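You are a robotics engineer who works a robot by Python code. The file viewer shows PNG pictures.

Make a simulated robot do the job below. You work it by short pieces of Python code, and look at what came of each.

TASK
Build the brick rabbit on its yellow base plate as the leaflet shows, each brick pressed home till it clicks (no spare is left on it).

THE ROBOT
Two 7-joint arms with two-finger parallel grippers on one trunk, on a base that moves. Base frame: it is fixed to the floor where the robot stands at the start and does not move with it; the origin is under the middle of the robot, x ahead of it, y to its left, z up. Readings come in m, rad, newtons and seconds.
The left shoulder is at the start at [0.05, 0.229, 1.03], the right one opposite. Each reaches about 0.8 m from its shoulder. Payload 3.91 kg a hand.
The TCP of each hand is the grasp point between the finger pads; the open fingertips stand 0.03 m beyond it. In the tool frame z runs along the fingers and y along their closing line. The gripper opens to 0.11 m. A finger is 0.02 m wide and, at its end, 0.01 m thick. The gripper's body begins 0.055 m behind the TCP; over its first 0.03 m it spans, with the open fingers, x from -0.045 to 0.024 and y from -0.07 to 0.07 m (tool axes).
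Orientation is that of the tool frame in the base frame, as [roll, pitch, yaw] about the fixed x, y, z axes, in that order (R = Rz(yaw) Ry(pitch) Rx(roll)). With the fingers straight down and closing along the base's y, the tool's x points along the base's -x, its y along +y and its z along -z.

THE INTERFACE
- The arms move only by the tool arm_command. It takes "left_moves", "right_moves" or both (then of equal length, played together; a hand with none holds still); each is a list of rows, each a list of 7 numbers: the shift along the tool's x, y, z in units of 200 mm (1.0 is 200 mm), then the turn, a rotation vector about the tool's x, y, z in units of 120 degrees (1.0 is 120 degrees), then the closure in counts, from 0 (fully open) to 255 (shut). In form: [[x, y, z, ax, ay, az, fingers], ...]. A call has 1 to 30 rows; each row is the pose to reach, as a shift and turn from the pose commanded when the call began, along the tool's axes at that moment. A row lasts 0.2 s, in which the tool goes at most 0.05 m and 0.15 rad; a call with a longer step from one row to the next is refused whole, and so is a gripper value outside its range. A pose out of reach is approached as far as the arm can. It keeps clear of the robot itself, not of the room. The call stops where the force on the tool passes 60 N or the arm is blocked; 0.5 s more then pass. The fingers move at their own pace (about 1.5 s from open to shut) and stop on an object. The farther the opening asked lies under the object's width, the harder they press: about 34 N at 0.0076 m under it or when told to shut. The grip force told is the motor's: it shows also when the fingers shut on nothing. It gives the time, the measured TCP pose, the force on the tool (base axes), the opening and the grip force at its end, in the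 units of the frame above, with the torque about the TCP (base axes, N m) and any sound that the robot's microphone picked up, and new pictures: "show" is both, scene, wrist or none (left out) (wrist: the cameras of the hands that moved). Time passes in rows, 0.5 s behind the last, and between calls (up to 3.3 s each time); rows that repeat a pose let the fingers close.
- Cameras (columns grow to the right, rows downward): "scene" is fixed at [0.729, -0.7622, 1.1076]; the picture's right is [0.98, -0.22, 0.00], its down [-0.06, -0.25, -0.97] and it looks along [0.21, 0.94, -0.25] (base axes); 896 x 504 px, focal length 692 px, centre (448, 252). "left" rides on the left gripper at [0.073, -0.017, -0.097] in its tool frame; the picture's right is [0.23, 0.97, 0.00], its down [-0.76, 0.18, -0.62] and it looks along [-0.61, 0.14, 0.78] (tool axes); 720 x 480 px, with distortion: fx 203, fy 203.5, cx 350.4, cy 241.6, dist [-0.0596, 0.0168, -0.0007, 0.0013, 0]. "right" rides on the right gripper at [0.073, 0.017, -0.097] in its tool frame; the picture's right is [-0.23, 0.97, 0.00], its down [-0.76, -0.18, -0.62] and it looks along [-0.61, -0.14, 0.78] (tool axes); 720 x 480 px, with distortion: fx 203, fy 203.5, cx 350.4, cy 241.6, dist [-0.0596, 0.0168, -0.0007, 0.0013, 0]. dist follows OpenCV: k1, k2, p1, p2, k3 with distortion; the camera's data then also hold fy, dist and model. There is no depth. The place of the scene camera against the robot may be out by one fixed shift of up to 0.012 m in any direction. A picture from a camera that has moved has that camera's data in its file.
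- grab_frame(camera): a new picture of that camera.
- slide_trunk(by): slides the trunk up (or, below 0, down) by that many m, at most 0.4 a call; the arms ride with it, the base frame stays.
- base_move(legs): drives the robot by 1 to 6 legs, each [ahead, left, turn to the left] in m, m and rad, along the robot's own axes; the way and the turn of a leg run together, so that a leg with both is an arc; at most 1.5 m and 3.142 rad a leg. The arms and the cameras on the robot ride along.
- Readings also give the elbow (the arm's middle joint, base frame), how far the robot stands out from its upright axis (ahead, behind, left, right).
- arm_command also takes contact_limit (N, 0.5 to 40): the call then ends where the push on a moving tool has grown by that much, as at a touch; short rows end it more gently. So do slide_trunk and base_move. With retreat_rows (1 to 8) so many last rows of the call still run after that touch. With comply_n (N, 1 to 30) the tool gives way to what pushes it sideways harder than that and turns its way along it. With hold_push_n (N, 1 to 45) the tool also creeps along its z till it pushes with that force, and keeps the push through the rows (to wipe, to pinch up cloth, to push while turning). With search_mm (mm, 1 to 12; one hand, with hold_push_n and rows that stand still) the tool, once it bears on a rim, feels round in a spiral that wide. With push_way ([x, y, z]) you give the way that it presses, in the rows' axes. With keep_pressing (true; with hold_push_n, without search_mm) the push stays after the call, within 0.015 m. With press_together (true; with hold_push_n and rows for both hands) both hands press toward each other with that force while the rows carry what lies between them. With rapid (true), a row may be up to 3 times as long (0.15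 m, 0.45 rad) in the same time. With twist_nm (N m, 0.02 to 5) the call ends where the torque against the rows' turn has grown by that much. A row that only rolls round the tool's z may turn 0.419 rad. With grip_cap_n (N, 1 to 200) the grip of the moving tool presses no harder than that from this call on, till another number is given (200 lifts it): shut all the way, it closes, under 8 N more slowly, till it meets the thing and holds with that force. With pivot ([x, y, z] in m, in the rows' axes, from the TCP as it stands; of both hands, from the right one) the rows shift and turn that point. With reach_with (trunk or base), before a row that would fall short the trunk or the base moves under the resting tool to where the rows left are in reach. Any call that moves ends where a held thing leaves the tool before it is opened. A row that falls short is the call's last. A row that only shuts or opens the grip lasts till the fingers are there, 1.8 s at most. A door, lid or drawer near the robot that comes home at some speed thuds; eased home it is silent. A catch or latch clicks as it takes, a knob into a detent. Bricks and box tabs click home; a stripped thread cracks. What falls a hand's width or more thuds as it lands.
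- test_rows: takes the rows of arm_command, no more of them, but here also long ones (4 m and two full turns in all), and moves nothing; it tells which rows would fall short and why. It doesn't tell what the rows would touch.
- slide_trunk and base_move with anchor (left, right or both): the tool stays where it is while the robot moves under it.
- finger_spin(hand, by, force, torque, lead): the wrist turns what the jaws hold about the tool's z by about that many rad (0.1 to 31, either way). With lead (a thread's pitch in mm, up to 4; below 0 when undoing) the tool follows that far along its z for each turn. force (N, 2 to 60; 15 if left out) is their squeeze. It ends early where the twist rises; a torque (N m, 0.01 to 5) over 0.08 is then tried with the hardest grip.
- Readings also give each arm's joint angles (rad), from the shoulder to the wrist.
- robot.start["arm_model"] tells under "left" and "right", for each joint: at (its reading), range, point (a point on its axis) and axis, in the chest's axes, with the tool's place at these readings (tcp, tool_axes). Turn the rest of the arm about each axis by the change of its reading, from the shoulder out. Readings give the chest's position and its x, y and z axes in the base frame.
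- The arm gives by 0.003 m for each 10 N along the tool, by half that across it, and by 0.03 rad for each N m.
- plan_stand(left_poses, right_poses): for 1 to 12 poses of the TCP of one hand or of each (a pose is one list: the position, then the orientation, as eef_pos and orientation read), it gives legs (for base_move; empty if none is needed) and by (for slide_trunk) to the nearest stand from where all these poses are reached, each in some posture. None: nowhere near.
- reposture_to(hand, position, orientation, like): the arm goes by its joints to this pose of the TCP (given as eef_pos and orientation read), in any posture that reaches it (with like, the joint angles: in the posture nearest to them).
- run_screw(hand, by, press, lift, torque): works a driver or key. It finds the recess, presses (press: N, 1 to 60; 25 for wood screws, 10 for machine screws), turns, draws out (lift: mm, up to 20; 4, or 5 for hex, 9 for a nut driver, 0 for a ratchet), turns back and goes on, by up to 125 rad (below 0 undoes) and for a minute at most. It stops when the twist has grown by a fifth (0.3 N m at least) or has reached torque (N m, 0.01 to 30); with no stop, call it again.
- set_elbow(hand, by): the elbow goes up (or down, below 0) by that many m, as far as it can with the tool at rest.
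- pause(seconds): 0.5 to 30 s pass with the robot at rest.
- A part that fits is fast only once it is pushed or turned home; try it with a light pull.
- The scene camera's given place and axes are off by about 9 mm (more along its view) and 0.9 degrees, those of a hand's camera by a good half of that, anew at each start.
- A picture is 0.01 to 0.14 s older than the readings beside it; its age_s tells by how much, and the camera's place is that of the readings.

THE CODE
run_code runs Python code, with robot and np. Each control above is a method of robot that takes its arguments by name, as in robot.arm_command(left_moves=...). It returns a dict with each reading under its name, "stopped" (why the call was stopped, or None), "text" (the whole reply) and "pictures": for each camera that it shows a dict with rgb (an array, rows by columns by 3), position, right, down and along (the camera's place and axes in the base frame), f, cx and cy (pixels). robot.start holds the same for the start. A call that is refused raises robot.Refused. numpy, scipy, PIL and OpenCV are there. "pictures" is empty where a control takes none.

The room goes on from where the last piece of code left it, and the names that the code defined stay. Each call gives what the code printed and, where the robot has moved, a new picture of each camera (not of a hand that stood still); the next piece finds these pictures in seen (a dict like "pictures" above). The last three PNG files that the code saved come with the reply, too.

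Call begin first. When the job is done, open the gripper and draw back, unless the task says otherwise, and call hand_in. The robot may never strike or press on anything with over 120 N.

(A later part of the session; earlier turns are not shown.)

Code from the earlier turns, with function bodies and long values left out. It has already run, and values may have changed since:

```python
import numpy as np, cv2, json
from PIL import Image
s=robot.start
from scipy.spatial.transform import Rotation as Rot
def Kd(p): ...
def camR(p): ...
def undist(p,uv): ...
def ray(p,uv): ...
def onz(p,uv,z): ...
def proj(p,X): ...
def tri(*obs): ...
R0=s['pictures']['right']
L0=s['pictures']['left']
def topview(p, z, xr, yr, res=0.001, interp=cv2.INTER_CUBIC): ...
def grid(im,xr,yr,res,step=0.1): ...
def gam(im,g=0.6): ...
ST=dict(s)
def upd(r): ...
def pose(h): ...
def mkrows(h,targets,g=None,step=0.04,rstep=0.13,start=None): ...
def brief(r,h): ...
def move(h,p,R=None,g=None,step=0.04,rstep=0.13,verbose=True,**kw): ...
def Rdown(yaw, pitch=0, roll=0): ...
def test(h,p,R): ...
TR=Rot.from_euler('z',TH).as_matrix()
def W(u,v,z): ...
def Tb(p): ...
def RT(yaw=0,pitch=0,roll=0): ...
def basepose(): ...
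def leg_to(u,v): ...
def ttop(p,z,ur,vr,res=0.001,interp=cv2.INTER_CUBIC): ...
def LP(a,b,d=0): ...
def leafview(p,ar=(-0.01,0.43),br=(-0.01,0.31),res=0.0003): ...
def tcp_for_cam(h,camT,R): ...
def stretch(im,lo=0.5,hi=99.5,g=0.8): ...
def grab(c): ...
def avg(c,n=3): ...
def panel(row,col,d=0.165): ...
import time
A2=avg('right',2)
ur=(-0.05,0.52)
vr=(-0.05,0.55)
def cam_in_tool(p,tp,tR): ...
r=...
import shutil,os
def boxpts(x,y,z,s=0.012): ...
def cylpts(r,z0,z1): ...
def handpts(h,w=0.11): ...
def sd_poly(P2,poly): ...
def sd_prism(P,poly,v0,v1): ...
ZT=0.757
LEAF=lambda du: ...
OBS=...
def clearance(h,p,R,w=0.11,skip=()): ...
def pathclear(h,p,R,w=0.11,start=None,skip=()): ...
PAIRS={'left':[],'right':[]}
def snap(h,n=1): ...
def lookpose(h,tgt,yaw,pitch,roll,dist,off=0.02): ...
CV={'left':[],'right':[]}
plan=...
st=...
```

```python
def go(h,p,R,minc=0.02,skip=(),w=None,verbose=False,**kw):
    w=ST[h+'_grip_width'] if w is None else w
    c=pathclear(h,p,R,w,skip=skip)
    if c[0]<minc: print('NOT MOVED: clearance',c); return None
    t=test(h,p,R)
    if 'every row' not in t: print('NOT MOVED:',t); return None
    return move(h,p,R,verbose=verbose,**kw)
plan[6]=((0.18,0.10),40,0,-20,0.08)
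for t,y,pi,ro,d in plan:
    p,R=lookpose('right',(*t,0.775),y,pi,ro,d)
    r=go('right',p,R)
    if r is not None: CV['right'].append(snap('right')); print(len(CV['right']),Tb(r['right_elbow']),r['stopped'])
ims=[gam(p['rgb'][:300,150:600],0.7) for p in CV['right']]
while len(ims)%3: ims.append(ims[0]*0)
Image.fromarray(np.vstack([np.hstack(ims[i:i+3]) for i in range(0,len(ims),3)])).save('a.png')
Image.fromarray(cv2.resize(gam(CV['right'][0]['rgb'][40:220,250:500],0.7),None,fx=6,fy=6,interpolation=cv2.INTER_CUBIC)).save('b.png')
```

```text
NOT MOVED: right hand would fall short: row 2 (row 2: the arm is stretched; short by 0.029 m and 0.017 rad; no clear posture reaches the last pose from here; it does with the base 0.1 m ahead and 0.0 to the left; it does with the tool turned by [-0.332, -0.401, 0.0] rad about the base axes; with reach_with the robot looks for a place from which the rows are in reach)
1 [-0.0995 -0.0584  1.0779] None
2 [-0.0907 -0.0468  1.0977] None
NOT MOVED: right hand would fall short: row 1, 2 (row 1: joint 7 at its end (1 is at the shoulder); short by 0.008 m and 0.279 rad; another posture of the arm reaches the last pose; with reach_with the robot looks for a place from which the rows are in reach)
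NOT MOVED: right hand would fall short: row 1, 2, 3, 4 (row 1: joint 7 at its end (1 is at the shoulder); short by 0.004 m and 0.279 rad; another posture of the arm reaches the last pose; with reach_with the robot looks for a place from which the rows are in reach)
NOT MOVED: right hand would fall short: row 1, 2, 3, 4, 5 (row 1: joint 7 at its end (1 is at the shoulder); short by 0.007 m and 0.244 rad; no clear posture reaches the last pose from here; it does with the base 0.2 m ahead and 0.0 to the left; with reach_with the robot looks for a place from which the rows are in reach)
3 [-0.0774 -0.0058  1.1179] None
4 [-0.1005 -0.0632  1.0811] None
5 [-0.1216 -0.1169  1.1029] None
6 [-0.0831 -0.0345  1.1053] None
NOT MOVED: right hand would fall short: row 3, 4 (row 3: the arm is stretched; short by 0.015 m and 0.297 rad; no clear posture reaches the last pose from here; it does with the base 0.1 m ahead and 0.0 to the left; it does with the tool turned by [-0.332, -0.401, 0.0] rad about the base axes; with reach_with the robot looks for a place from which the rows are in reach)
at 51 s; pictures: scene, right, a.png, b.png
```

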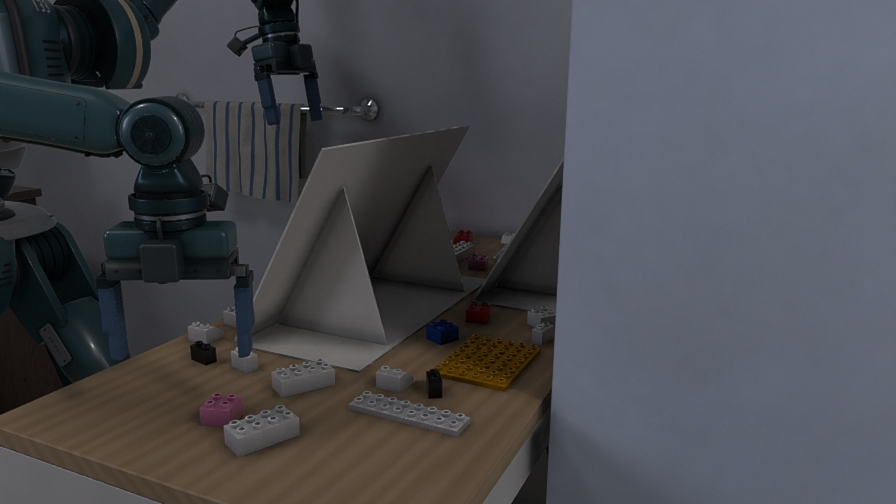

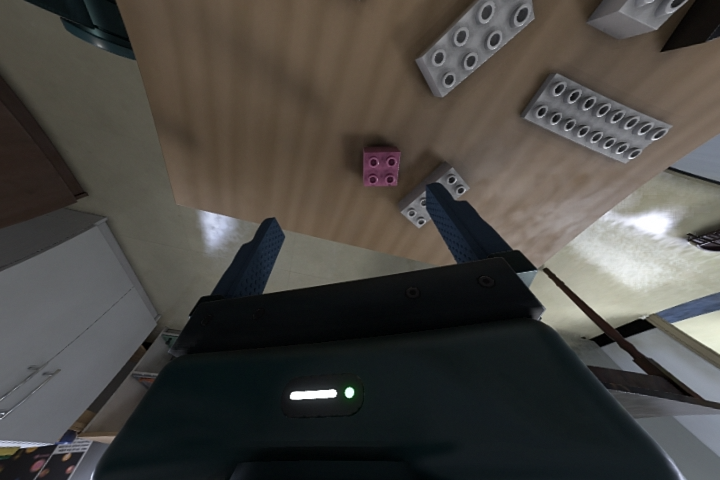

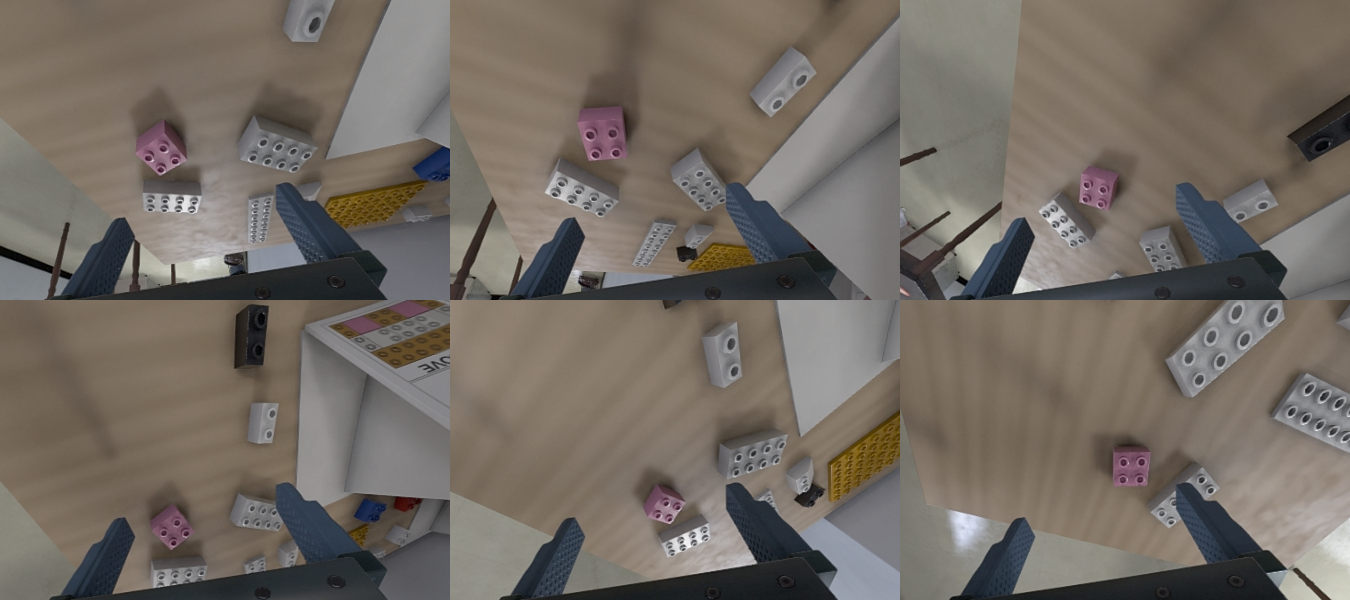

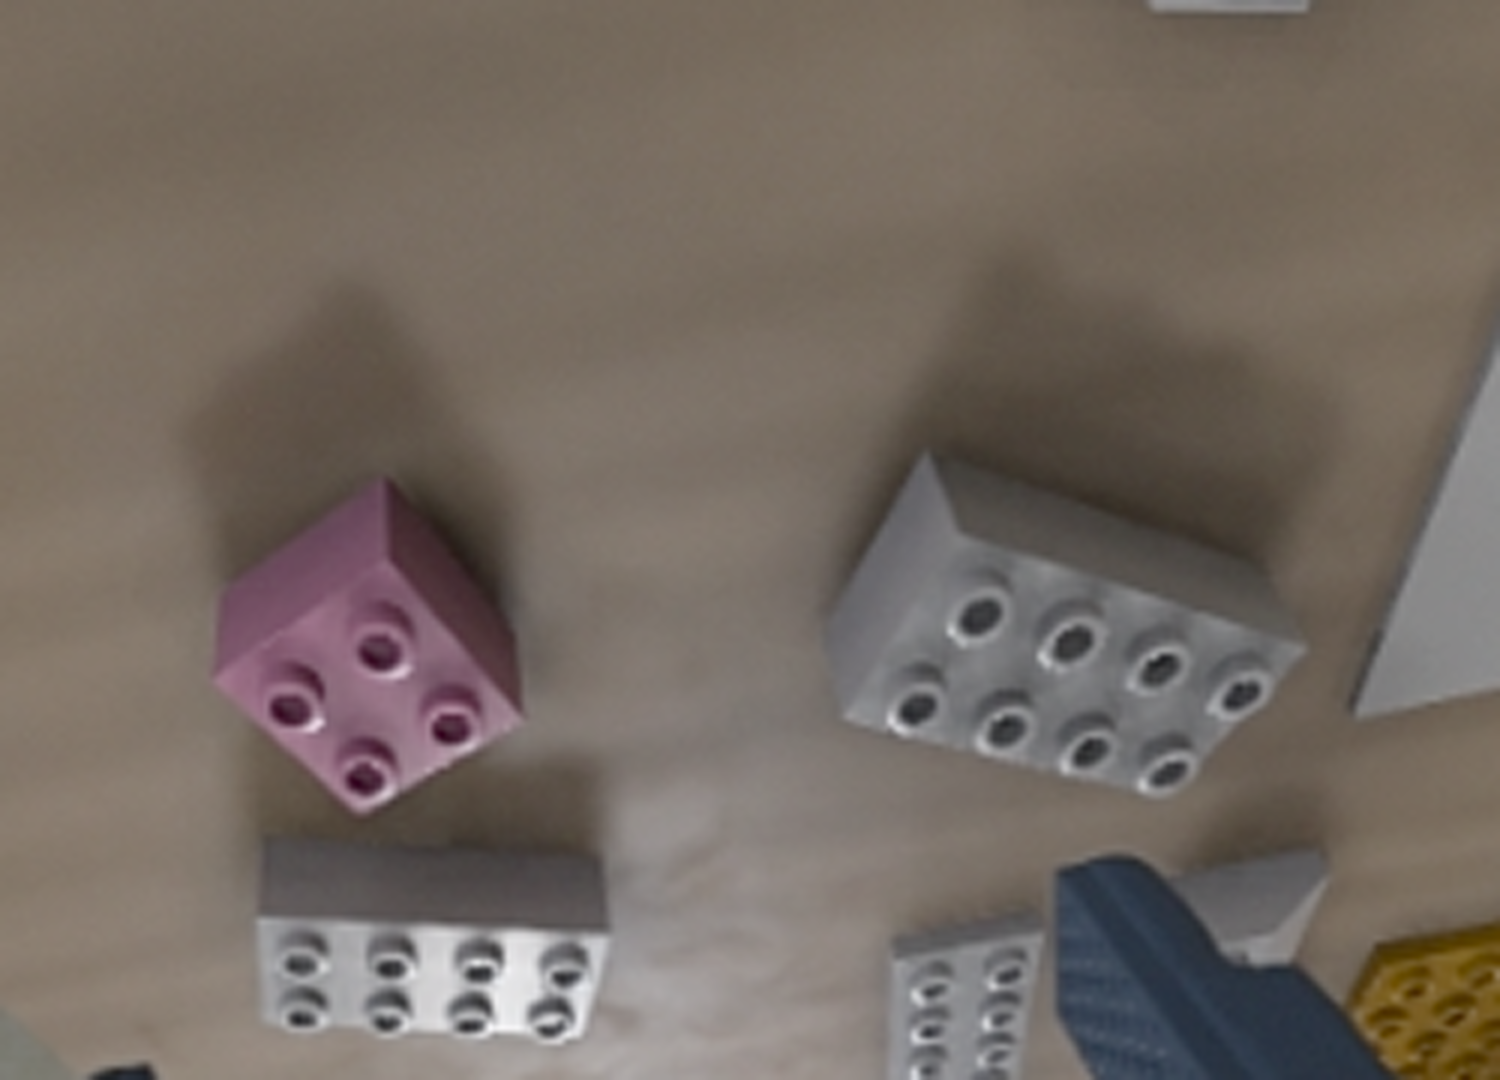

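```python
src=r'''
DIM=dict(P=0.016,H=0.0192,HP=0.0064,gap=0.0001,ro=0.0047,ri=0.0031,hs=0.0042,lip=0.004)
def T4(R,p):
    T=np.eye(4);T[:3,:3]=R;T[:3,3]=p;return T
def inv(T): return T4(T[:3,:3].T,-T[:3,:3].T@T[:3,3])
def exp6(x): return T4(Rot.from_rotvec(x[3:6]).as_matrix(),x[:3])
def log6(T): return np.r_[T[:3,3],Rot.from_matrix(T[:3,:3]).as_rotvec()]
def Rz(a): return Rot.from_euler('z',a,degrees=True).as_matrix()
def Tuv(u,v,yaw,z=None): return T4(TR@Rz(yaw),W(u,v,ZT if z is None else z))
def uvy(T):
    q=Tb(T[:3,3]); M=TR.T@T[:3,:3]; return np.array([q[0],q[1],np.degrees(np.arctan2(M[1,0],M[0,0])),q[2]])
def height(k): return DIM['H'] if k[0] in('brick','slope') else DIM['HP']
def cast(k,o,D):
    # k=(kind,nx,ny); slope: studs on the -x half, falls toward +x
    kind,nx,ny=k;P=DIM['P'];H=height(k);a=nx*P/2-DIM['gap'];b=ny*P/2-DIM['gap']
    pl=[((0,0,1),H),((1,0,0),a),((-1,0,0),a),((0,1,0),b),((0,-1,0),b),((0,0,-1),0)]
    if kind=='slope':
        n=np.array([H-DIM['lip'],0,a]);n/=np.linalg.norm(n);pl.append((tuple(n),n[2]*H))
    N=len(D);te=np.full(N,-1e9,np.float32);tx=np.full(N,1e9,np.float32);lab=np.zeros(N,np.int16)
    for i,(n,d) in enumerate(pl):
        n=np.array(n,np.float32);dn=D@n;dn[np.abs(dn)<1e-9]=1e-9;t=np.float32(d-o@n)/dn
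        m=(dn<0)&(t>te);te=np.where(m,t,te);lab[m]=i+1
        tx=np.where(dn>0,np.minimum(tx,t),tx)
    hit=(te<tx)&(te>0);t=np.where(hit,te,np.float32(1e9));lab[~hit]=0
    if kind!='tile' and o[2]>H+DIM['hs']:
        dz=np.minimum(D[:,2],-1e-6);t1=np.float32(H+DIM['hs']-o[2])/dz;t0=np.float32(H-o[2])/dz
        x1=o[0]+D[:,0]*t1;y1=o[1]+D[:,1]*t1
        idx=np.nonzero((np.abs(x1)<a+0.012)&(np.abs(y1)<b+0.012))[0]
        x1=x1[idx];y1=y1[idx];t1=t1[idx];t0=t0[idx];ex=D[idx,0]*(t0-t1);ey=D[idx,1]*(t0-t1);ee=ex*ex+ey*ey+1e-14
        ts=np.full(len(idx),1e9,np.float32);ls=np.zeros(len(idx),np.int16)
        mx=0 if kind=='slope' else nx-1
        for f in (1.0,0.0):
            cx=(np.clip(np.round((x1+f*ex)/P+(nx-1)/2),0,mx)-(nx-1)/2)*P;cy=(np.clip(np.round((y1+f*ey)/P+(ny-1)/2),0,ny-1)-(ny-1)/2)*P
            dx=x1-cx;dy=y1-cy;r2=dx*dx+dy*dy;bq=dx*ex+dy*ey;disc=bq*bq-ee*(r2-DIM['ro']**2)
            s_=(-bq-np.sqrt(np.maximum(disc,0)))/ee
            wall=(r2>=DIM['ro']**2)&(disc>0)&(s_>=0)&(s_<=1)
            side=((dx+s_*ex)*ey-(dy+s_*ey)*ex)>0
            l=np.where(wall,np.where(side,11,12),0);tt=np.where(wall,t1+s_*(t0-t1),1e9)
            top=r2<DIM['ro']**2;l=np.where(top,8,l);tt=np.where(top,t1,tt)
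            hole=r2<DIM['ri']**2;l=np.where(hole,np.where((dx+ex)**2+(dy+ey)**2<DIM['ri']**2,10,9),l)
            m=tt<ts;ts=np.where(m,tt,ts);ls=np.where(m,l,ls)
        m=ts<t[idx];t[idx[m]]=ts[m];lab[idx[m]]=ls[m]
    return t,lab
def corners(k,m=0.0):
    kind,nx,ny=k;a=nx*DIM['P']/2+m;b=ny*DIM['P']/2+m;H=height(k)+(DIM['hs'] if kind!='tile' else 0)
    return np.array([[x,y,z] for x in np.linspace(-a,a,nx+1) for y in(-b,b) for z in(0,H)])
def projc(p,Xc):
    q=dict(p);q.update(position=np.zeros(3),right=[1,0,0],down=[0,1,0],along=[0,0,1]);return proj(q,Xc)
def app(T,X): return X@T[:3,:3].T+T[:3,3]
SS=3
_RAYS={}
def rays_for(p):
    key=p['rgb'].shape[:2]
    if key not in _RAYS:
        Hh,Ww=key;u=(np.arange(Ww*SS)+0.5)/SS-0.5;v=(np.arange(Hh*SS)+0.5)/SS-0.5
        U,V=np.meshgrid(u,v);rng=np.random.default_rng(0)
        U=U+(np.arange(Hh*SS)[:,None]%SS-1)/SS/SS;V=V-(np.arange(Ww*SS)[None,:]%SS-1)/SS/SS
        K,d=Kd(p);xd=(U-K[0,2])/K[0,0];yd=(V-K[1,2])/K[1,1];x=xd.copy();y=yd.copy()
        if np.any(d):
          for i in range(40):
            r2=x*x+y*y;kk=1+d[0]*r2+d[1]*r2*r2
            fx=x*kk+2*d[2]*x*y+d[3]*(r2+2*x*x)-xd;fy=y*kk+d[2]*(r2+2*y*y)+2*d[3]*x*y-yd
            sc=1+3*d[0]*r2+5*d[1]*r2*r2;sc=np.maximum(sc,kk);x-=fx/sc;y-=fy/sc
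        _RAYS[key]=np.stack([x,y,np.ones_like(x)],-1).astype(np.float32)
    return _RAYS[key]
def render(p,roi,parts):
    # parts: (k,group,T_cam_part)
    x0,y0,x1,y1=roi;D=rays_for(p)[y0*SS:y1*SS,x0*SS:x1*SS];sh=D.shape[:2]
    zb=np.full(sh,1e9,np.float32);lb=np.zeros(sh,np.int16)
    for k,grp,T in parts:
        uv=projc(p,app(T,corners(k,0.001)))
        if uv.min()<-5000: a0,b0,a1,b1=0,0,sh[1],sh[0]
        else:
            a0,b0=np.maximum(((uv.min(0)-2-[x0,y0])*SS).astype(int),0);a1,b1=np.minimum(((uv.max(0)+3-[x0,y0])*SS).astype(int),[sh[1],sh[0]])
        if a1<=a0 or b1<=b0: continue
        Ti=inv(T);d=D[b0:b1,a0:a1];t,l=cast(k,Ti[:3,3].astype(np.float32),d.reshape(-1,3)@Ti[:3,:3].T.astype(np.float32))
        t=t.reshape(d.shape[:2]);l=l.reshape(d.shape[:2]);z=zb[b0:b1,a0:a1];m=(t<z-2e-5)&(l>0)
        z[m]=t[m];lb[b0:b1,a0:a1][m]=l[m]+13*grp
    return lb
def cover(lb,labs,sig):
    h,w=lb.shape[0]//SS,lb.shape[1]//SS;lut=np.zeros(max(lb.max(),max(labs))+1,int);lut[labs]=np.arange(len(labs))
    pix=(np.arange(lb.shape[0])[:,None]//SS)*w+np.arange(lb.shape[1])[None,:]//SS
    A=np.bincount((pix*len(labs)+lut[lb]).ravel(),minlength=h*w*len(labs)).reshape(h,w,len(labs)).astype(np.float32)/SS**2
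    return cv2.GaussianBlur(A,(0,0),sig).reshape(h,w,len(labs))
def getroi(p,parts,m=6,ts=12):
    uv=np.vstack([projc(p,app(T,corners(k))) for k,g,T in parts]);Hh,Ww=p['rgb'].shape[:2]
    if uv.min()<-5000: return None
    x0,y0=np.maximum((uv.min(0)-m).astype(int),0);x1,y1=np.minimum((uv.max(0)+m).astype(int),[Ww,Hh])
    if x1-x0<ts or y1-y0<ts: return None
    nx=min(-(-(x1-x0)//ts),Ww//ts);ny=min(-(-(y1-y0)//ts),Hh//ts);x0=min(x0,Ww-nx*ts);y0=min(y0,Hh-ny*ts)
    return (int(x0),int(y0),int(x0+nx*ts),int(y0+ny*ts))
def tiles(A,ts):
    h,w=A.shape[:2];return A.reshape(h//ts,ts,w//ts,ts,-1).transpose(0,2,1,3,4).reshape(-1,ts*ts,A.size//(h*w))
def linz(p,f,steps,blur=0.0,ts=12,roi=None,mask=None,base=0.55,lam=0.5,want=False):
    # f(x)->parts in camera frame; returns H,g,cost
    n=len(steps);parts=f(np.zeros(n))
    if roi is None: roi=getroi(p,parts,6+2*blur,ts)
    if roi is None: return np.zeros((n,n)),np.zeros(n),0,0
    x0,y0,x1,y1=roi;I=p['rgb'].astype(np.float32)
    if blur>0: I=cv2.GaussianBlur(I,(0,0),blur)
    I=I[y0:y1,x0:x1];sig=float(np.hypot(base,blur))
    lb=render(p,roi,parts);labs=np.unique(np.r_[0,lb.ravel()]);A=cover(lb,labs,sig)
    edge=(A.max(2)<0.97).astype(np.uint8);kk=3+2*int(round(blur/1.5+0.6));w=cv2.dilate(edge,cv2.getStructuringElement(cv2.MORPH_ELLIPSE,(kk,kk))).astype(np.float32)
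    if mask is not None:
        mm=mask if blur<0.5 else cv2.dilate(mask.astype(np.uint8),np.ones((2*int(blur+.5)+1,)*2,np.uint8))>0
        w*=~mm[y0:y1,x0:x1]
    if w.sum()<40: return np.zeros((n,n)),np.zeros(n),0,0
    At=tiles(A,ts).astype(float);It=tiles(I,ts).astype(float);w0=tiles(w,ts).astype(float);wt=w0;L=len(labs)
    for it in range(2):
        M=np.matmul((At*wt).transpose(0,2,1),At);b=np.matmul((At*wt).transpose(0,2,1),It)
        mean=(It*wt).sum((0,1))/wt.sum();cg=np.linalg.solve(M.sum(0)+0.3*np.eye(L),b.sum(0)+0.3*mean)
        Mi=np.linalg.inv(M+lam*np.eye(L));c=Mi@(b+lam*cg);res=It-At@c
        rn=np.sqrt((res**2).mean(2,keepdims=True));sc=max(3.0,2.5*np.median(rn[w0>0]));wt=w0/(1+(rn/sc)**2)
    cost=float(np.sqrt((wt*res**2).sum()/wt.sum()/3))
    if want:
        h,w_=A.shape[:2];syn=(At@c).reshape(h//ts,w_//ts,ts,ts,3).transpose(0,2,1,3,4).reshape(h,w_,3)
        expl=1-(w0*res**2).sum()/((w0*(It-(It*w0).sum(1,keepdims=True)/(w0.sum(1,keepdims=True)+1e-6))**2).sum()+1e-6)
        return dict(roi=roi,lb=lb,syn=syn,cost=cost,n=w0.sum(),expl=expl,cg=dict(zip(labs,cg)))
    Mi=np.linalg.inv(np.matmul((At*wt).transpose(0,2,1),At)+lam*np.eye(L));J=[]
    for i in range(n):
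        x=np.zeros(n);x[i]=steps[i]*(1+blur/2);Ap=cover(render(p,roi,f(x)),labs,sig);Am=cover(render(p,roi,f(-x)),labs,sig)
        d=(tiles(Ap-Am,ts)@c)/(2*x[i]);d=d-At@(Mi@np.matmul((At*wt).transpose(0,2,1),d));J.append((d*np.sqrt(wt)).ravel())
    f(np.zeros(n));J=np.array(J);rr=(res*np.sqrt(wt)).ravel();s2=max(cost,1.5)**2*6
    return J@J.T/s2,J@rr/s2,cost,w0.sum()
def overlay(p,parts,roi=None,scale=6,m=12):
    if roi is None: roi=getroi(p,parts,m)
    if roi is None: return np.zeros((10,10,3),np.uint8)
    x0,y0,x1,y1=roi;lb=render(p,roi,parts)
    im=cv2.resize(stretch(p['rgb'][y0:y1,x0:x1],0,100,0.7),None,fx=scale,fy=scale,interpolation=cv2.INTER_CUBIC)
    l=lb.copy();q=(l-1)%13+1;l[(q==12)&(l>0)]-=1;l[(q==10)&(l>0)]-=1
    l=cv2.resize(l,(im.shape[1],im.shape[0]),interpolation=cv2.INTER_NEAREST)
    e=(l!=np.roll(l,1,0))|(l!=np.roll(l,1,1));im[e]=(0.45*im[e]+0.55*np.array([0,255,0])).astype(np.uint8)
    return im
def sheet(ims,name='a.png',Wm=1600):
    rows=[];cur=[];w=0
    for im in ims:
        if cur and w+im.shape[1]>Wm: rows.append(cur);cur=[];w=0
        cur.append(im);w+=im.shape[1]+4
    rows.append(cur);Ht=sum(max(i.shape[0] for i in r)+4 for r in rows);Wt=max(sum(i.shape[1]+4 for i in r) for r in rows)
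    out=np.zeros((Ht,Wt,3),np.uint8);y=0
    for r in rows:
        x=0
        for i in r: out[y:y+i.shape[0],x:x+i.shape[1]]=i;x+=i.shape[1]+4
        y+=max(i.shape[0] for i in r)+4
    Image.fromarray(out).save(name)
'''
open('fit.py','w').write(src); exec(src)
def Tgiven(p): return T4(camR(p),p['position'])
MN={}
def upd_mount():
    for h in PAIRS:
        if PAIRS[h]:
            MN[h]=T4(Rot.from_rotvec(np.radians([x[1] for x in PAIRS[h]])).mean().as_matrix(),np.mean([x[0] for x in PAIRS[h]],0))
upd_mount(); print(MN, np.std([x[0] for x in PAIRS['right']],0))
DC={'left':np.eye(4),'right':np.eye(4),'scene':np.eye(4)}
def Tcam(p): return Tgiven(p)@DC[p['h']]
def Ttool(p): return Tgiven(p)@inv(MN[p['h']])
BR={ # name: kind, colour, u,v,yaw
 'p22a':[('brick',2,2),'pink',Tuv(0.207,0.113,20)],
 'w24a':[('brick',4,2),'white',Tuv(0.27,0.097,67)],
 'w24b':[('brick',4,2),'white',Tuv(0.234,0.215,58)],
 'w12a':[('brick',2,1),'white',Tuv(0.137,0.222,-14)],
 'k12a':[('brick',2,1),'black',Tuv(0.077,0.214,-8)],
 'wp28':[('plate',8,2),'white',Tuv(0.373,0.203,0)],
}
t0=time.time();ims=[]
for p in CV['right'][:2]:
    parts=[(k,i,inv(Tcam(p))@T) for i,(k,c,T) in enumerate(BR.values())]
    ims.append(overlay(p,parts,(240,0,540,264),3))
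sheet(ims,Wm=1900);print(time.time()-t0)
```

```text
{'right': array([[-0.2268, -0.7624, -0.606 ,  0.0726],
       [ 0.9739, -0.1771, -0.1418,  0.0166],
       [ 0.0008, -0.6224,  0.7827, -0.0967],
       [ 0.    ,  0.    ,  0.    ,  1.    ]])} [0.0008 0.001  0.0009]
12.315742254257202
at 51 s; pictures: a.png
```

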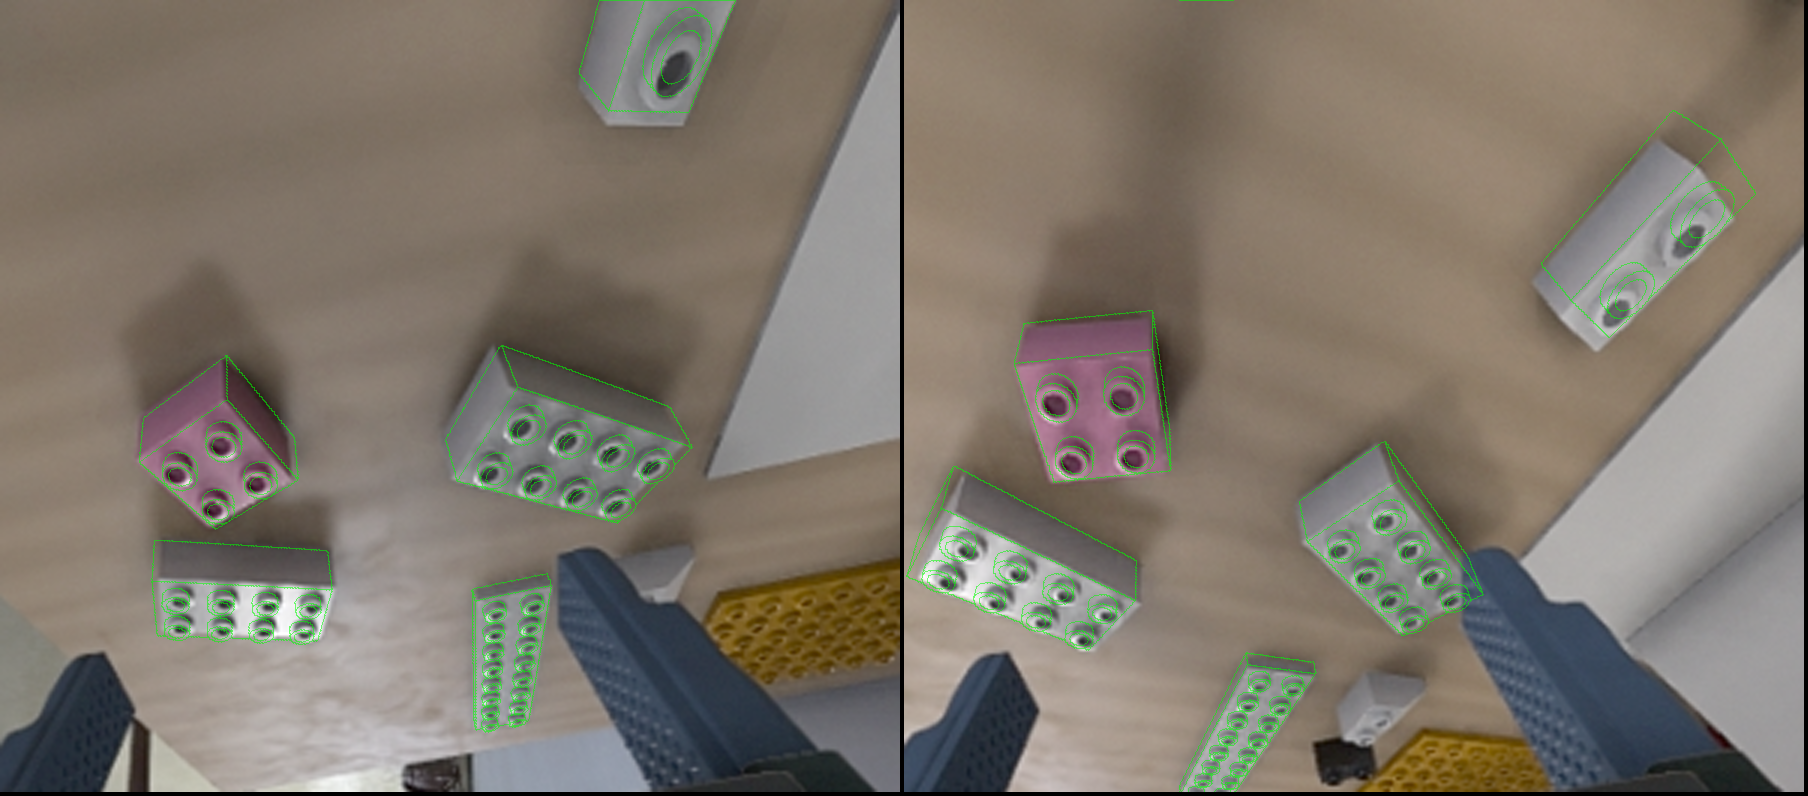

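```python
BODY={'right':[(186,299),(525,247),(541,268),(548,318),(605,362),(690,480),(85,480),(160,360),(165,345)],'left':[(116,293),(160,243),(185,251),(508,295),(546,358),(636,480),(0,480),(0,440),(126,318)]}
FB=[((-.010,.010),(0,.0105),(0.008,.030)),((-.011,.011),(0,.0165),(-.06,.010))]
def gmask(p,dil=2):
    if p['h']=='scene': return None
    m=np.zeros(p['rgb'].shape[:2],np.uint8);cv2.fillPoly(m,[np.array(BODY[p['h']],np.int32)],1)
    Tct=inv(MN[p['h']]@DC[p['h']]);w=p['w']
    for sg in(1,-1):
        for x,y,z in FB:
            P=boxpts(x,tuple(sorted((sg*(w/2+y[0]),sg*(w/2+y[1])))),z,0.02)
            cv2.fillConvexPoly(m,cv2.convexHull((projc(p,app(Tct,P))*16).astype(np.int32)),1,8,4)
    m=cv2.dilate(m,cv2.getStructuringElement(cv2.MORPH_ELLIPSE,(2*dil+1,)*2))
    m[:2]=1;m[:,:2]=1;m[:,-2:]=1
    return m>0
S6=np.array([.0003]*3+[.012]*3)
def calib(h,views,names,blur,dims=(),fixz=False,fixcam=False,posesig=(1e-5,1e-5)):
    global ZT
    nb=len(names);nv=len(views);nd=len(dims);n=6+1+3*nb+nd+6*nv;Hs=np.zeros((n,n));gs=np.zeros(n);costs=[]
    def rel(p,iv,ib,x):
        T=BR[names[ib]][2];d=x[7+3*ib:10+3*ib];o=7+3*nb+nd+6*iv
        Tw=T@exp6([d[0],d[1],x[6],0,0,d[2]])
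        return inv(Tgiven(p)@DC[h]@exp6(x[:6])@p.get('E',np.eye(4))@exp6(x[o:o+6]))@Tw
    for iv,p in enumerate(views):
        m=gmask(p,3)
        for ib,nm in enumerate(names):
            k=BR[nm][0];T0=rel(p,iv,ib,np.zeros(n));uv=projc(p,app(T0,corners(k)))
            ok=(uv[:,0]>0)&(uv[:,0]<719)&(uv[:,1]>0)&(uv[:,1]<479)
            if ok.mean()<0.5 or (~m[uv[ok,1].astype(int),uv[ok,0].astype(int)]).sum()<0.6*len(uv) or np.linalg.norm(T0[:3,3])>0.33 or (iv,nm) in SKIP: continue
            D0=dict(DIM)
            def f(x):
                for j,dn in enumerate(dims): DIM[dn]=D0[dn]+x[6+j]
                return [(k,0,T0@exp6(x[:6]))]
            H_,g_,c,cnt=linz(p,f,np.r_[S6,[.0002]*nd],blur,mask=m);costs.append(c)
            G=np.zeros((6+nd,n));T0i=inv(T0)
            for j in [*range(7),*range(7+3*ib,10+3*ib),*range(7+3*nb+nd+6*iv,7+3*nb+nd+6*iv+6)]:
                x=np.zeros(n);x[j]=1e-5;G[:6,j]=log6(T0i@rel(p,iv,ib,x))/1e-5
            for j in range(nd): G[6+j,7+3*nb+j]=1
            Hs+=G.T@H_@G;gs+=G.T@g_
    sig=np.r_[[1e-7 if fixcam else .006]*3,[1e-7 if fixcam else .012]*3,1e-7 if fixz else .005,[.01,.01,.2]*nb,[.001]*nd,([posesig[0]]*3+[posesig[1]]*3)*nv]
    x0=np.zeros(n)
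    if not fixcam: x0[:6]=log6(DC[h])
    for iv,p in enumerate(views): o=7+3*nb+nd+6*iv;x0[o:o+6]=log6(p.get('E',np.eye(4)))
    C=np.linalg.inv(Hs+np.diag(1/sig**2));x=C@(gs-x0/sig**2)
    DC[h]=DC[h]@exp6(x[:6]);ZT+=x[6]
    for ib,nm in enumerate(names): d=x[7+3*ib:10+3*ib];BR[nm][2]=BR[nm][2]@exp6([d[0],d[1],0,0,0,d[2]])
    for nm in BR:
        if len(BR[nm])<4: BR[nm][2][2,3]=ZT
    for j,dn in enumerate(dims): DIM[dn]+=x[7+3*nb+j]
    for iv,p in enumerate(views): o=7+3*nb+nd+6*iv;p['E']=p.get('E',np.eye(4))@exp6(x[o:o+6])
    print('blur',blur,'cost %.2f n %d'%(np.mean(costs),len(costs)),'DC mm',log6(DC[h])[:3]*1000,'deg',np.degrees(log6(DC[h])[3:]),'ZT %.4f'%ZT,'step %.2f'%(np.abs(x[:3]).max()*1000),{d:round(DIM[d]*1000,2) for d in dims})
    return C
SKIP=set()
BR['w12a'][2]=Tuv(0.140,0.223,-14);BR['k12a'][2]=Tuv(0.079,0.215,-8)
names=['p22a','w24a','w24b','w12a','wp28']
t0=time.time()
for bl in (2,1.5,1,0.5):
    C=calib('right',CV['right'],names,bl);print(time.time()-t0)
```

```text
blur 2 cost 3.71 n 21 DC mm [-0.092  -0.8296 -0.9792] deg [-0.2314 -0.0087  0.3089] ZT 0.7564 step 0.98 {}
2.4679253101348877
blur 1.5 cost 4.38 n 21 DC mm [ 0.1207 -0.9102 -1.7581] deg [-0.2987 -0.0509  0.4375] ZT 0.7564 step 0.78 {}
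4.449748754501343
blur 1 cost 5.66 n 23 DC mm [ 1.0704 -0.6273 -2.5074] deg [-0.2429 -0.2747  0.4118] ZT 0.7564 step 0.95 {}
6.849108457565308
blur 0.5 cost 7.43 n 22 DC mm [ 1.7811 -0.614  -2.9938] deg [-0.2357 -0.4627  0.4366] ZT 0.7563 step 0.71 {}
9.125167608261108
at 51 s; pictures: none, as the robot has not moved
```

```python
for bl in (0.5,0.3,0.3,0,0,0,0,0):
    C=calib('right',CV['right'],names,bl,dims=('H','ro','ri','hs','gap','HP'))
print(np.sqrt(np.diag(C))[:7]*1000)
ims=[]
for p in CV['right']:
    for nm in ('p22a','w24b'):
        k,c,T=BR[nm][:3]; ims.append(overlay(p,[(k,0,inv(Tcam(p))@T)],scale=5,m=4))
sheet(ims)
```

```text
blur 0.5 cost 7.13 n 22 DC mm [ 2.2504 -0.5919 -3.4374] deg [-0.2447 -0.5866  0.4771] ZT 0.7566 step 0.47 {'H': np.float64(18.99), 'ro': np.float64(4.72), 'ri': np.float64(3.05), 'hs': np.float64(4.24), 'gap': np.float64(0.13), 'HP': np.float64(6.4)}
blur 0.3 cost 7.70 n 22 DC mm [ 2.5065 -0.6378 -3.6916] deg [-0.271  -0.6498  0.5081] ZT 0.7567 step 0.26 {'H': np.float64(18.93), 'ro': np.float64(4.71), 'ri': np.float64(3.03), 'hs': np.float64(4.22), 'gap': np.float64(0.14), 'HP': np.float64(6.53)}
blur 0.3 cost 7.60 n 22 DC mm [ 2.6523 -0.7235 -3.9177] deg [-0.3085 -0.6839  0.5368] ZT 0.7568 step 0.23 {'H': np.float64(18.88), 'ro': np.float64(4.69), 'ri': np.float64(3.02), 'hs': np.float64(4.21), 'gap': np.float64(0.14), 'HP': np.float64(6.63)}
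blur 0 cost 7.63 n 22 DC mm [ 2.7929 -0.674  -4.1071] deg [-0.3123 -0.7118  0.5468] ZT 0.7569 step 0.19 {'H': np.float64(18.84), 'ro': np.float64(4.68), 'ri': np.float64(3.01), 'hs': np.float64(4.22), 'gap': np.float64(0.12), 'HP': np.float64(6.65)}
blur 0 cost 7.56 n 22 DC mm [ 2.9095 -0.6118 -4.3065] deg [-0.3161 -0.7338  0.5537] ZT 0.7570 step 0.20 {'H': np.float64(18.79), 'ro': np.float64(4.68), 'ri': np.float64(3.0), 'hs': np.float64(4.24), 'gap': np.float64(0.1), 'HP': np.float64(6.66)}
blur 0 cost 7.48 n 22 DC mm [ 2.9894 -0.5154 -4.4948] deg [-0.3085 -0.7425  0.5505] ZT 0.7572 step 0.19 {'H': np.float64(18.74), 'ro': np.float64(4.68), 'ri': np.float64(3.0), 'hs': np.float64(4.26), 'gap': np.float64(0.08), 'HP': np.float64(6.66)}
blur 0 cost 7.41 n 22 DC mm [ 3.0641 -0.3805 -4.7344] deg [-0.2927 -0.752   0.5434] ZT 0.7573 step 0.24 {'H': np.float64(18.69), 'ro': np.float64(4.69), 'ri': np.float64(2.99), 'hs': np.float64(4.28), 'gap': np.float64(0.06), 'HP': np.float64(6.66)}
blur 0 cost 7.30 n 22 DC mm [ 3.1126 -0.2458 -4.9853] deg [-0.2747 -0.7495  0.5245] ZT 0.7575 step 0.25 {'H': np.float64(18.6), 'ro': np.float64(4.7), 'ri': np.float64(2.98), 'hs': np.float64(4.31), 'gap': np.float64(0.05), 'HP': np.float64(6.63)}
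[0.0336 0.0511 0.0342 0.1993 0.1739 0.1711 0.0428]
at 51 s; pictures: a.png
```

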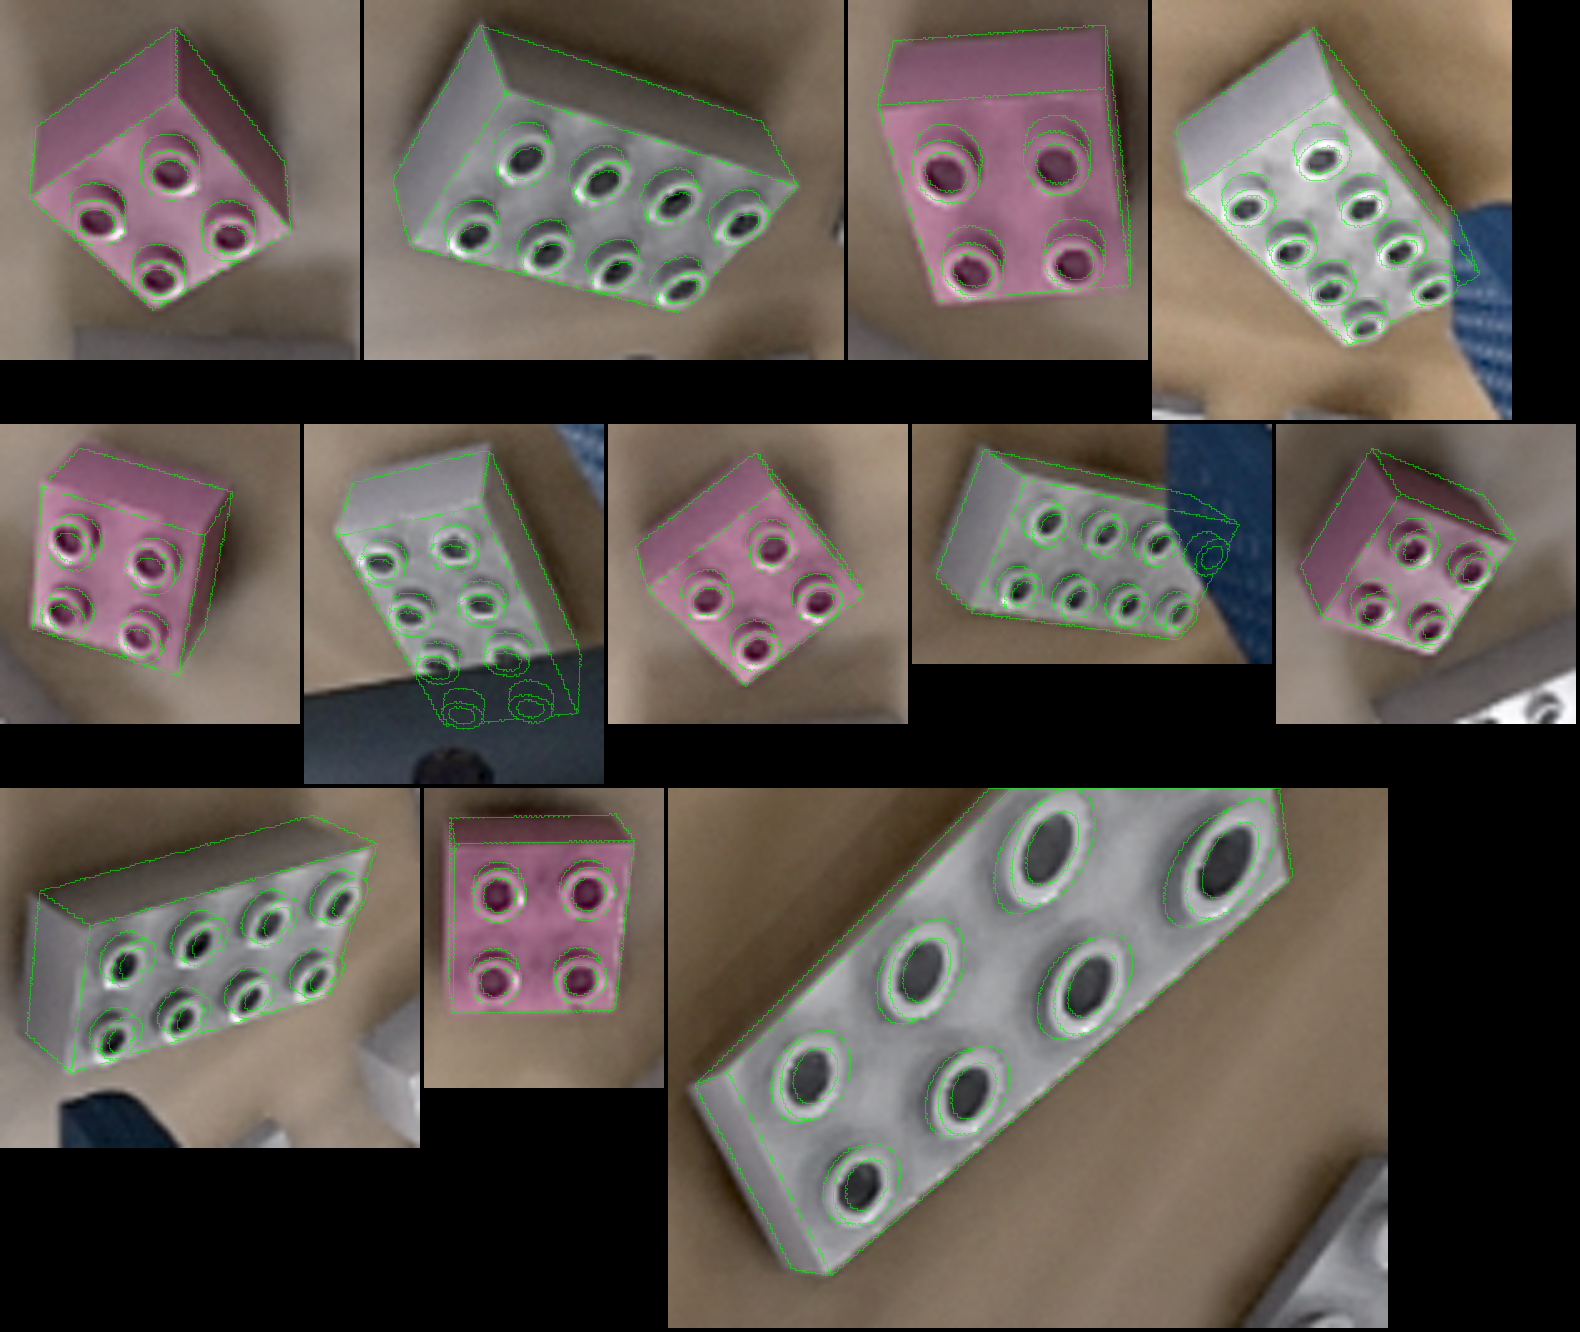

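```python
src=src.replace("np.where((dx+ex)**2+(dy+ey)**2<DIM['ri']**2,10,9)","9"); _R=_RAYS; _D=DIM; exec(src); _RAYS=_R; DIM.update(_D)
DIM.update(H=0.0192,HP=0.0064,gap=0.0001)
for bl in (1,1,0.5,0.5,0,0,0,0):
    C=calib('right',CV['right'],names,bl,dims=('ro','ri','hs') if bl>0 else ('ro','ri','hs','H','HP','gap'),posesig=(0.0006,0.002))
for p in CV['right']:
    e=log6(p['E']); tp,tR=p['tool']; d=log6(inv(Tgiven(p))@T4(tR,tp)@MN['right']); print(e[:3]*1000,np.degrees(e[3:]),' reading:',d[:3]*1000,np.degrees(d[3:]))
```

```text
blur 1 cost 4.92 n 22 DC mm [ 2.2556  0.3853 -5.4643] deg [-0.097  -0.536   0.4668] ZT 0.7578 step 0.86 {'ro': np.float64(4.8), 'ri': np.float64(2.89), 'hs': np.float64(4.38)}
blur 1 cost 4.09 n 23 DC mm [ 1.7537  0.4261 -5.6355] deg [-0.0344 -0.3893  0.3498] ZT 0.7578 step 0.50 {'ro': np.float64(4.86), 'ri': np.float64(2.88), 'hs': np.float64(4.39)}
blur 0.5 cost 4.97 n 23 DC mm [ 1.4158  0.6113 -5.6992] deg [-0.013  -0.2297  0.2073] ZT 0.7581 step 0.34 {'ro': np.float64(4.8), 'ri': np.float64(2.92), 'hs': np.float64(4.38)}
blur 0.5 cost 4.84 n 23 DC mm [ 1.2858  0.7008 -5.6479] deg [-0.0218 -0.1741  0.1271] ZT 0.7582 step 0.13 {'ro': np.float64(4.77), 'ri': np.float64(2.93), 'hs': np.float64(4.38)}
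blur 0 cost 5.37 n 23 DC mm [ 1.2372  0.7823 -5.7205] deg [-0.0321 -0.1457  0.124 ] ZT 0.7584 step 0.08 {'ro': np.float64(4.74), 'ri': np.float64(2.93), 'hs': np.float64(4.39), 'H': np.float64(19.14), 'HP': np.float64(6.37), 'gap': np.float64(0.1)}
blur 0 cost 5.35 n 23 DC mm [ 1.2239  0.7922 -5.6983] deg [-0.043  -0.1324  0.1226] ZT 0.7585 step 0.02 {'ro': np.float64(4.73), 'ri': np.float64(2.93), 'hs': np.float64(4.4), 'H': np.float64(19.08), 'HP': np.float64(6.34), 'gap': np.float64(0.1)}
blur 0 cost 5.33 n 23 DC mm [ 1.1842  0.7847 -5.712 ] deg [-0.0509 -0.1195  0.1135] ZT 0.7586 step 0.04 {'ro': np.float64(4.72), 'ri': np.float64(2.93), 'hs': np.float64(4.4), 'H': np.float64(19.03), 'HP': np.float64(6.3), 'gap': np.float64(0.1)}
blur 0 cost 5.32 n 23 DC mm [ 1.1656  0.7366 -5.6611] deg [-0.0582 -0.109   0.1053] ZT 0.7586 step 0.05 {'ro': np.float64(4.71), 'ri': np.float64(2.93), 'hs': np.float64(4.4), 'H': np.float64(18.98), 'HP': np.float64(6.27), 'gap': np.float64(0.1)}
[-0.2999  0.0521  0.1488] [-0.041  -0.0148  0.007 ]  reading: [ 0.5215  0.9629 -0.6299] [-0.1455 -0.0514  0.0308]
[ 0.4823 -0.5375 -1.1275] [0.0543 0.1335 0.0556]  reading: [ 0.5514 -0.7371 -1.3559] [ 0.0998 -0.0065 -0.0574]
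[-0.5156  1.2376  0.4436] [ 0.1354  0.066  -0.0502]  reading: [-1.6131  1.7182  0.7227] [ 0.0095 -0.0702 -0.0377]
[-0.0479  0.03   -0.6661] [ 0.0127 -0.1134  0.0504]  reading: [-0.334  -0.354  -0.3633] [0.0542 0.0419 0.0693]
[ 0.2041 -0.1667  0.2073] [0.0635 0.0128 0.0608]  reading: [ 1.0822 -0.9739  0.5743] [-0.0442  0.0762  0.0622]
[ 0.1908 -0.6126  0.9329] [-0.2266 -0.0872 -0.1206]  reading: [-0.2069 -0.6134  1.0461] [ 0.0261  0.01   -0.0672]
at 51 s; pictures: none, as the robot has not moved
```

```python
r=go('right',W(0.0,0.05,0.98),RT(0,5))
BR.update({
 'p22b':[('brick',2,2),'pink',Tuv(0.028,0.912,29)],
 'w22a':[('brick',2,2),'white',Tuv(0.025,0.829,26)],
 'wsa':[('slope',2,2),'white',Tuv(0.057,0.733,57)],
 'ta':[('tile',2,2),'pink',Tuv(0.094,0.832,-7)],
 'r24':[('brick',4,2),'red',Tuv(0.113,0.913,-74.6)],
 'w26':[('brick',6,2),'white',Tuv(0.152,0.802,90)],
 'wp26':[('plate',6,2),'white',Tuv(0.229,0.862,-82)],
 'p22c':[('brick',2,2),'pink',Tuv(0.214,0.758,10)],
 'wsb':[('slope',2,2),'white',Tuv(0.199,0.945,-78)]})
plan=[((0.04,0.83),0,0,0,0.13),((0.06,0.83),0,0,0,0.08),((0.13,0.83),0,25,0,0.08),((0.10,0.85),35,20,0,0.08),((0.06,0.84),70,10,0,0.08),((0.05,0.83),40,0,20,0.08),((0.06,0.85),0,5,20,0.08),((0.08,0.82),-35,15,10,0.08),((0.04,0.80),-70,0,10,0.08),((0.03,0.80),-40,-10,0,0.09),((0.05,0.80),0,10,-15,0.09),((0.03,0.83),10,-15,0,0.09)]
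for t,y,pi,ro,d in plan:
    p,R=lookpose('left',(*t,0.775),y,pi,ro,d)
    r=go('left',p,R,minc=0.025)
    if r is not None: CV['left'].append(snap('left')); print(len(CV['left']),Tb(r['left_elbow']),r['stands out'],r['stopped'])
upd_mount()
ims=[]
for p in CV['left'][:4]:
    parts=[(BR[n][0],i,inv(Tcam(p))@BR[n][2]) for i,n in enumerate(['p22b','w22a','wsa','ta','r24','w26','wp26','p22c','wsb'])]
    ims.append(overlay(p,parts,(150,0,570,276),2))
sheet(ims,Wm=1900)
```

```text
1 [-0.2017  0.7459  1.2167] [0.54, 0.295, 0.625, 0.535] None
NOT MOVED: left hand would fall short: row 1 (row 1: joint 1 at its end (1 is at the shoulder); short by 0.033 m and 0.0 rad; another posture of the arm reaches the last pose; with reach_with the robot looks for a place from which the rows are in reach)
NOT MOVED: left hand would fall short: row 2 (row 2: joint 1, 5 at its end (1 is at the shoulder); short by 0.006 m and 0.035 rad; another posture of the arm reaches the last pose; with reach_with the robot looks for a place from which the rows are in reach)
2 [-0.1876  0.7358  1.2159] [0.581, 0.295, 0.631, 0.535] None
3 [-0.1766  0.7265  1.2207] [0.567, 0.295, 0.604, 0.535] None
NOT MOVED: left hand would fall short: row 1, 2, 3 (row 1: joint 1 at its end (1 is at the shoulder); short by 0.009 m and 0.157 rad; another posture of the arm reaches the last pose; with reach_with the robot looks for a place from which the rows are in reach)
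4 [-0.1639  0.7124  1.227 ] [0.55, 0.295, 0.615, 0.535] None
5 [-0.2408  0.7738  1.2012] [0.556, 0.295, 0.597, 0.535] None
6 [-0.2398  0.7721  1.2235] [0.537, 0.295, 0.582, 0.535] None
7 [-0.1467  0.6843  1.2305] [0.56, 0.295, 0.56, 0.535] None
NOT MOVED: left hand would fall short: row 3 (row 3: joint 1, 5 at its end (1 is at the shoulder); short by 0.013 m and 0.209 rad; another posture of the arm reaches the last pose; with reach_with the robot looks for a place from which the rows are in reach)
NOT MOVED: left hand would fall short: row 1, 2, 3 (row 1: joint 1, 2 at its end (1 is at the shoulder); short by 0.019 m and 0.244 rad; the last pose is in reach with the trunk moved by -0.05 m; with reach_with the robot looks for a place from which the rows are in reach)
at 69 s; pictures: scene, right, left, a.png
```

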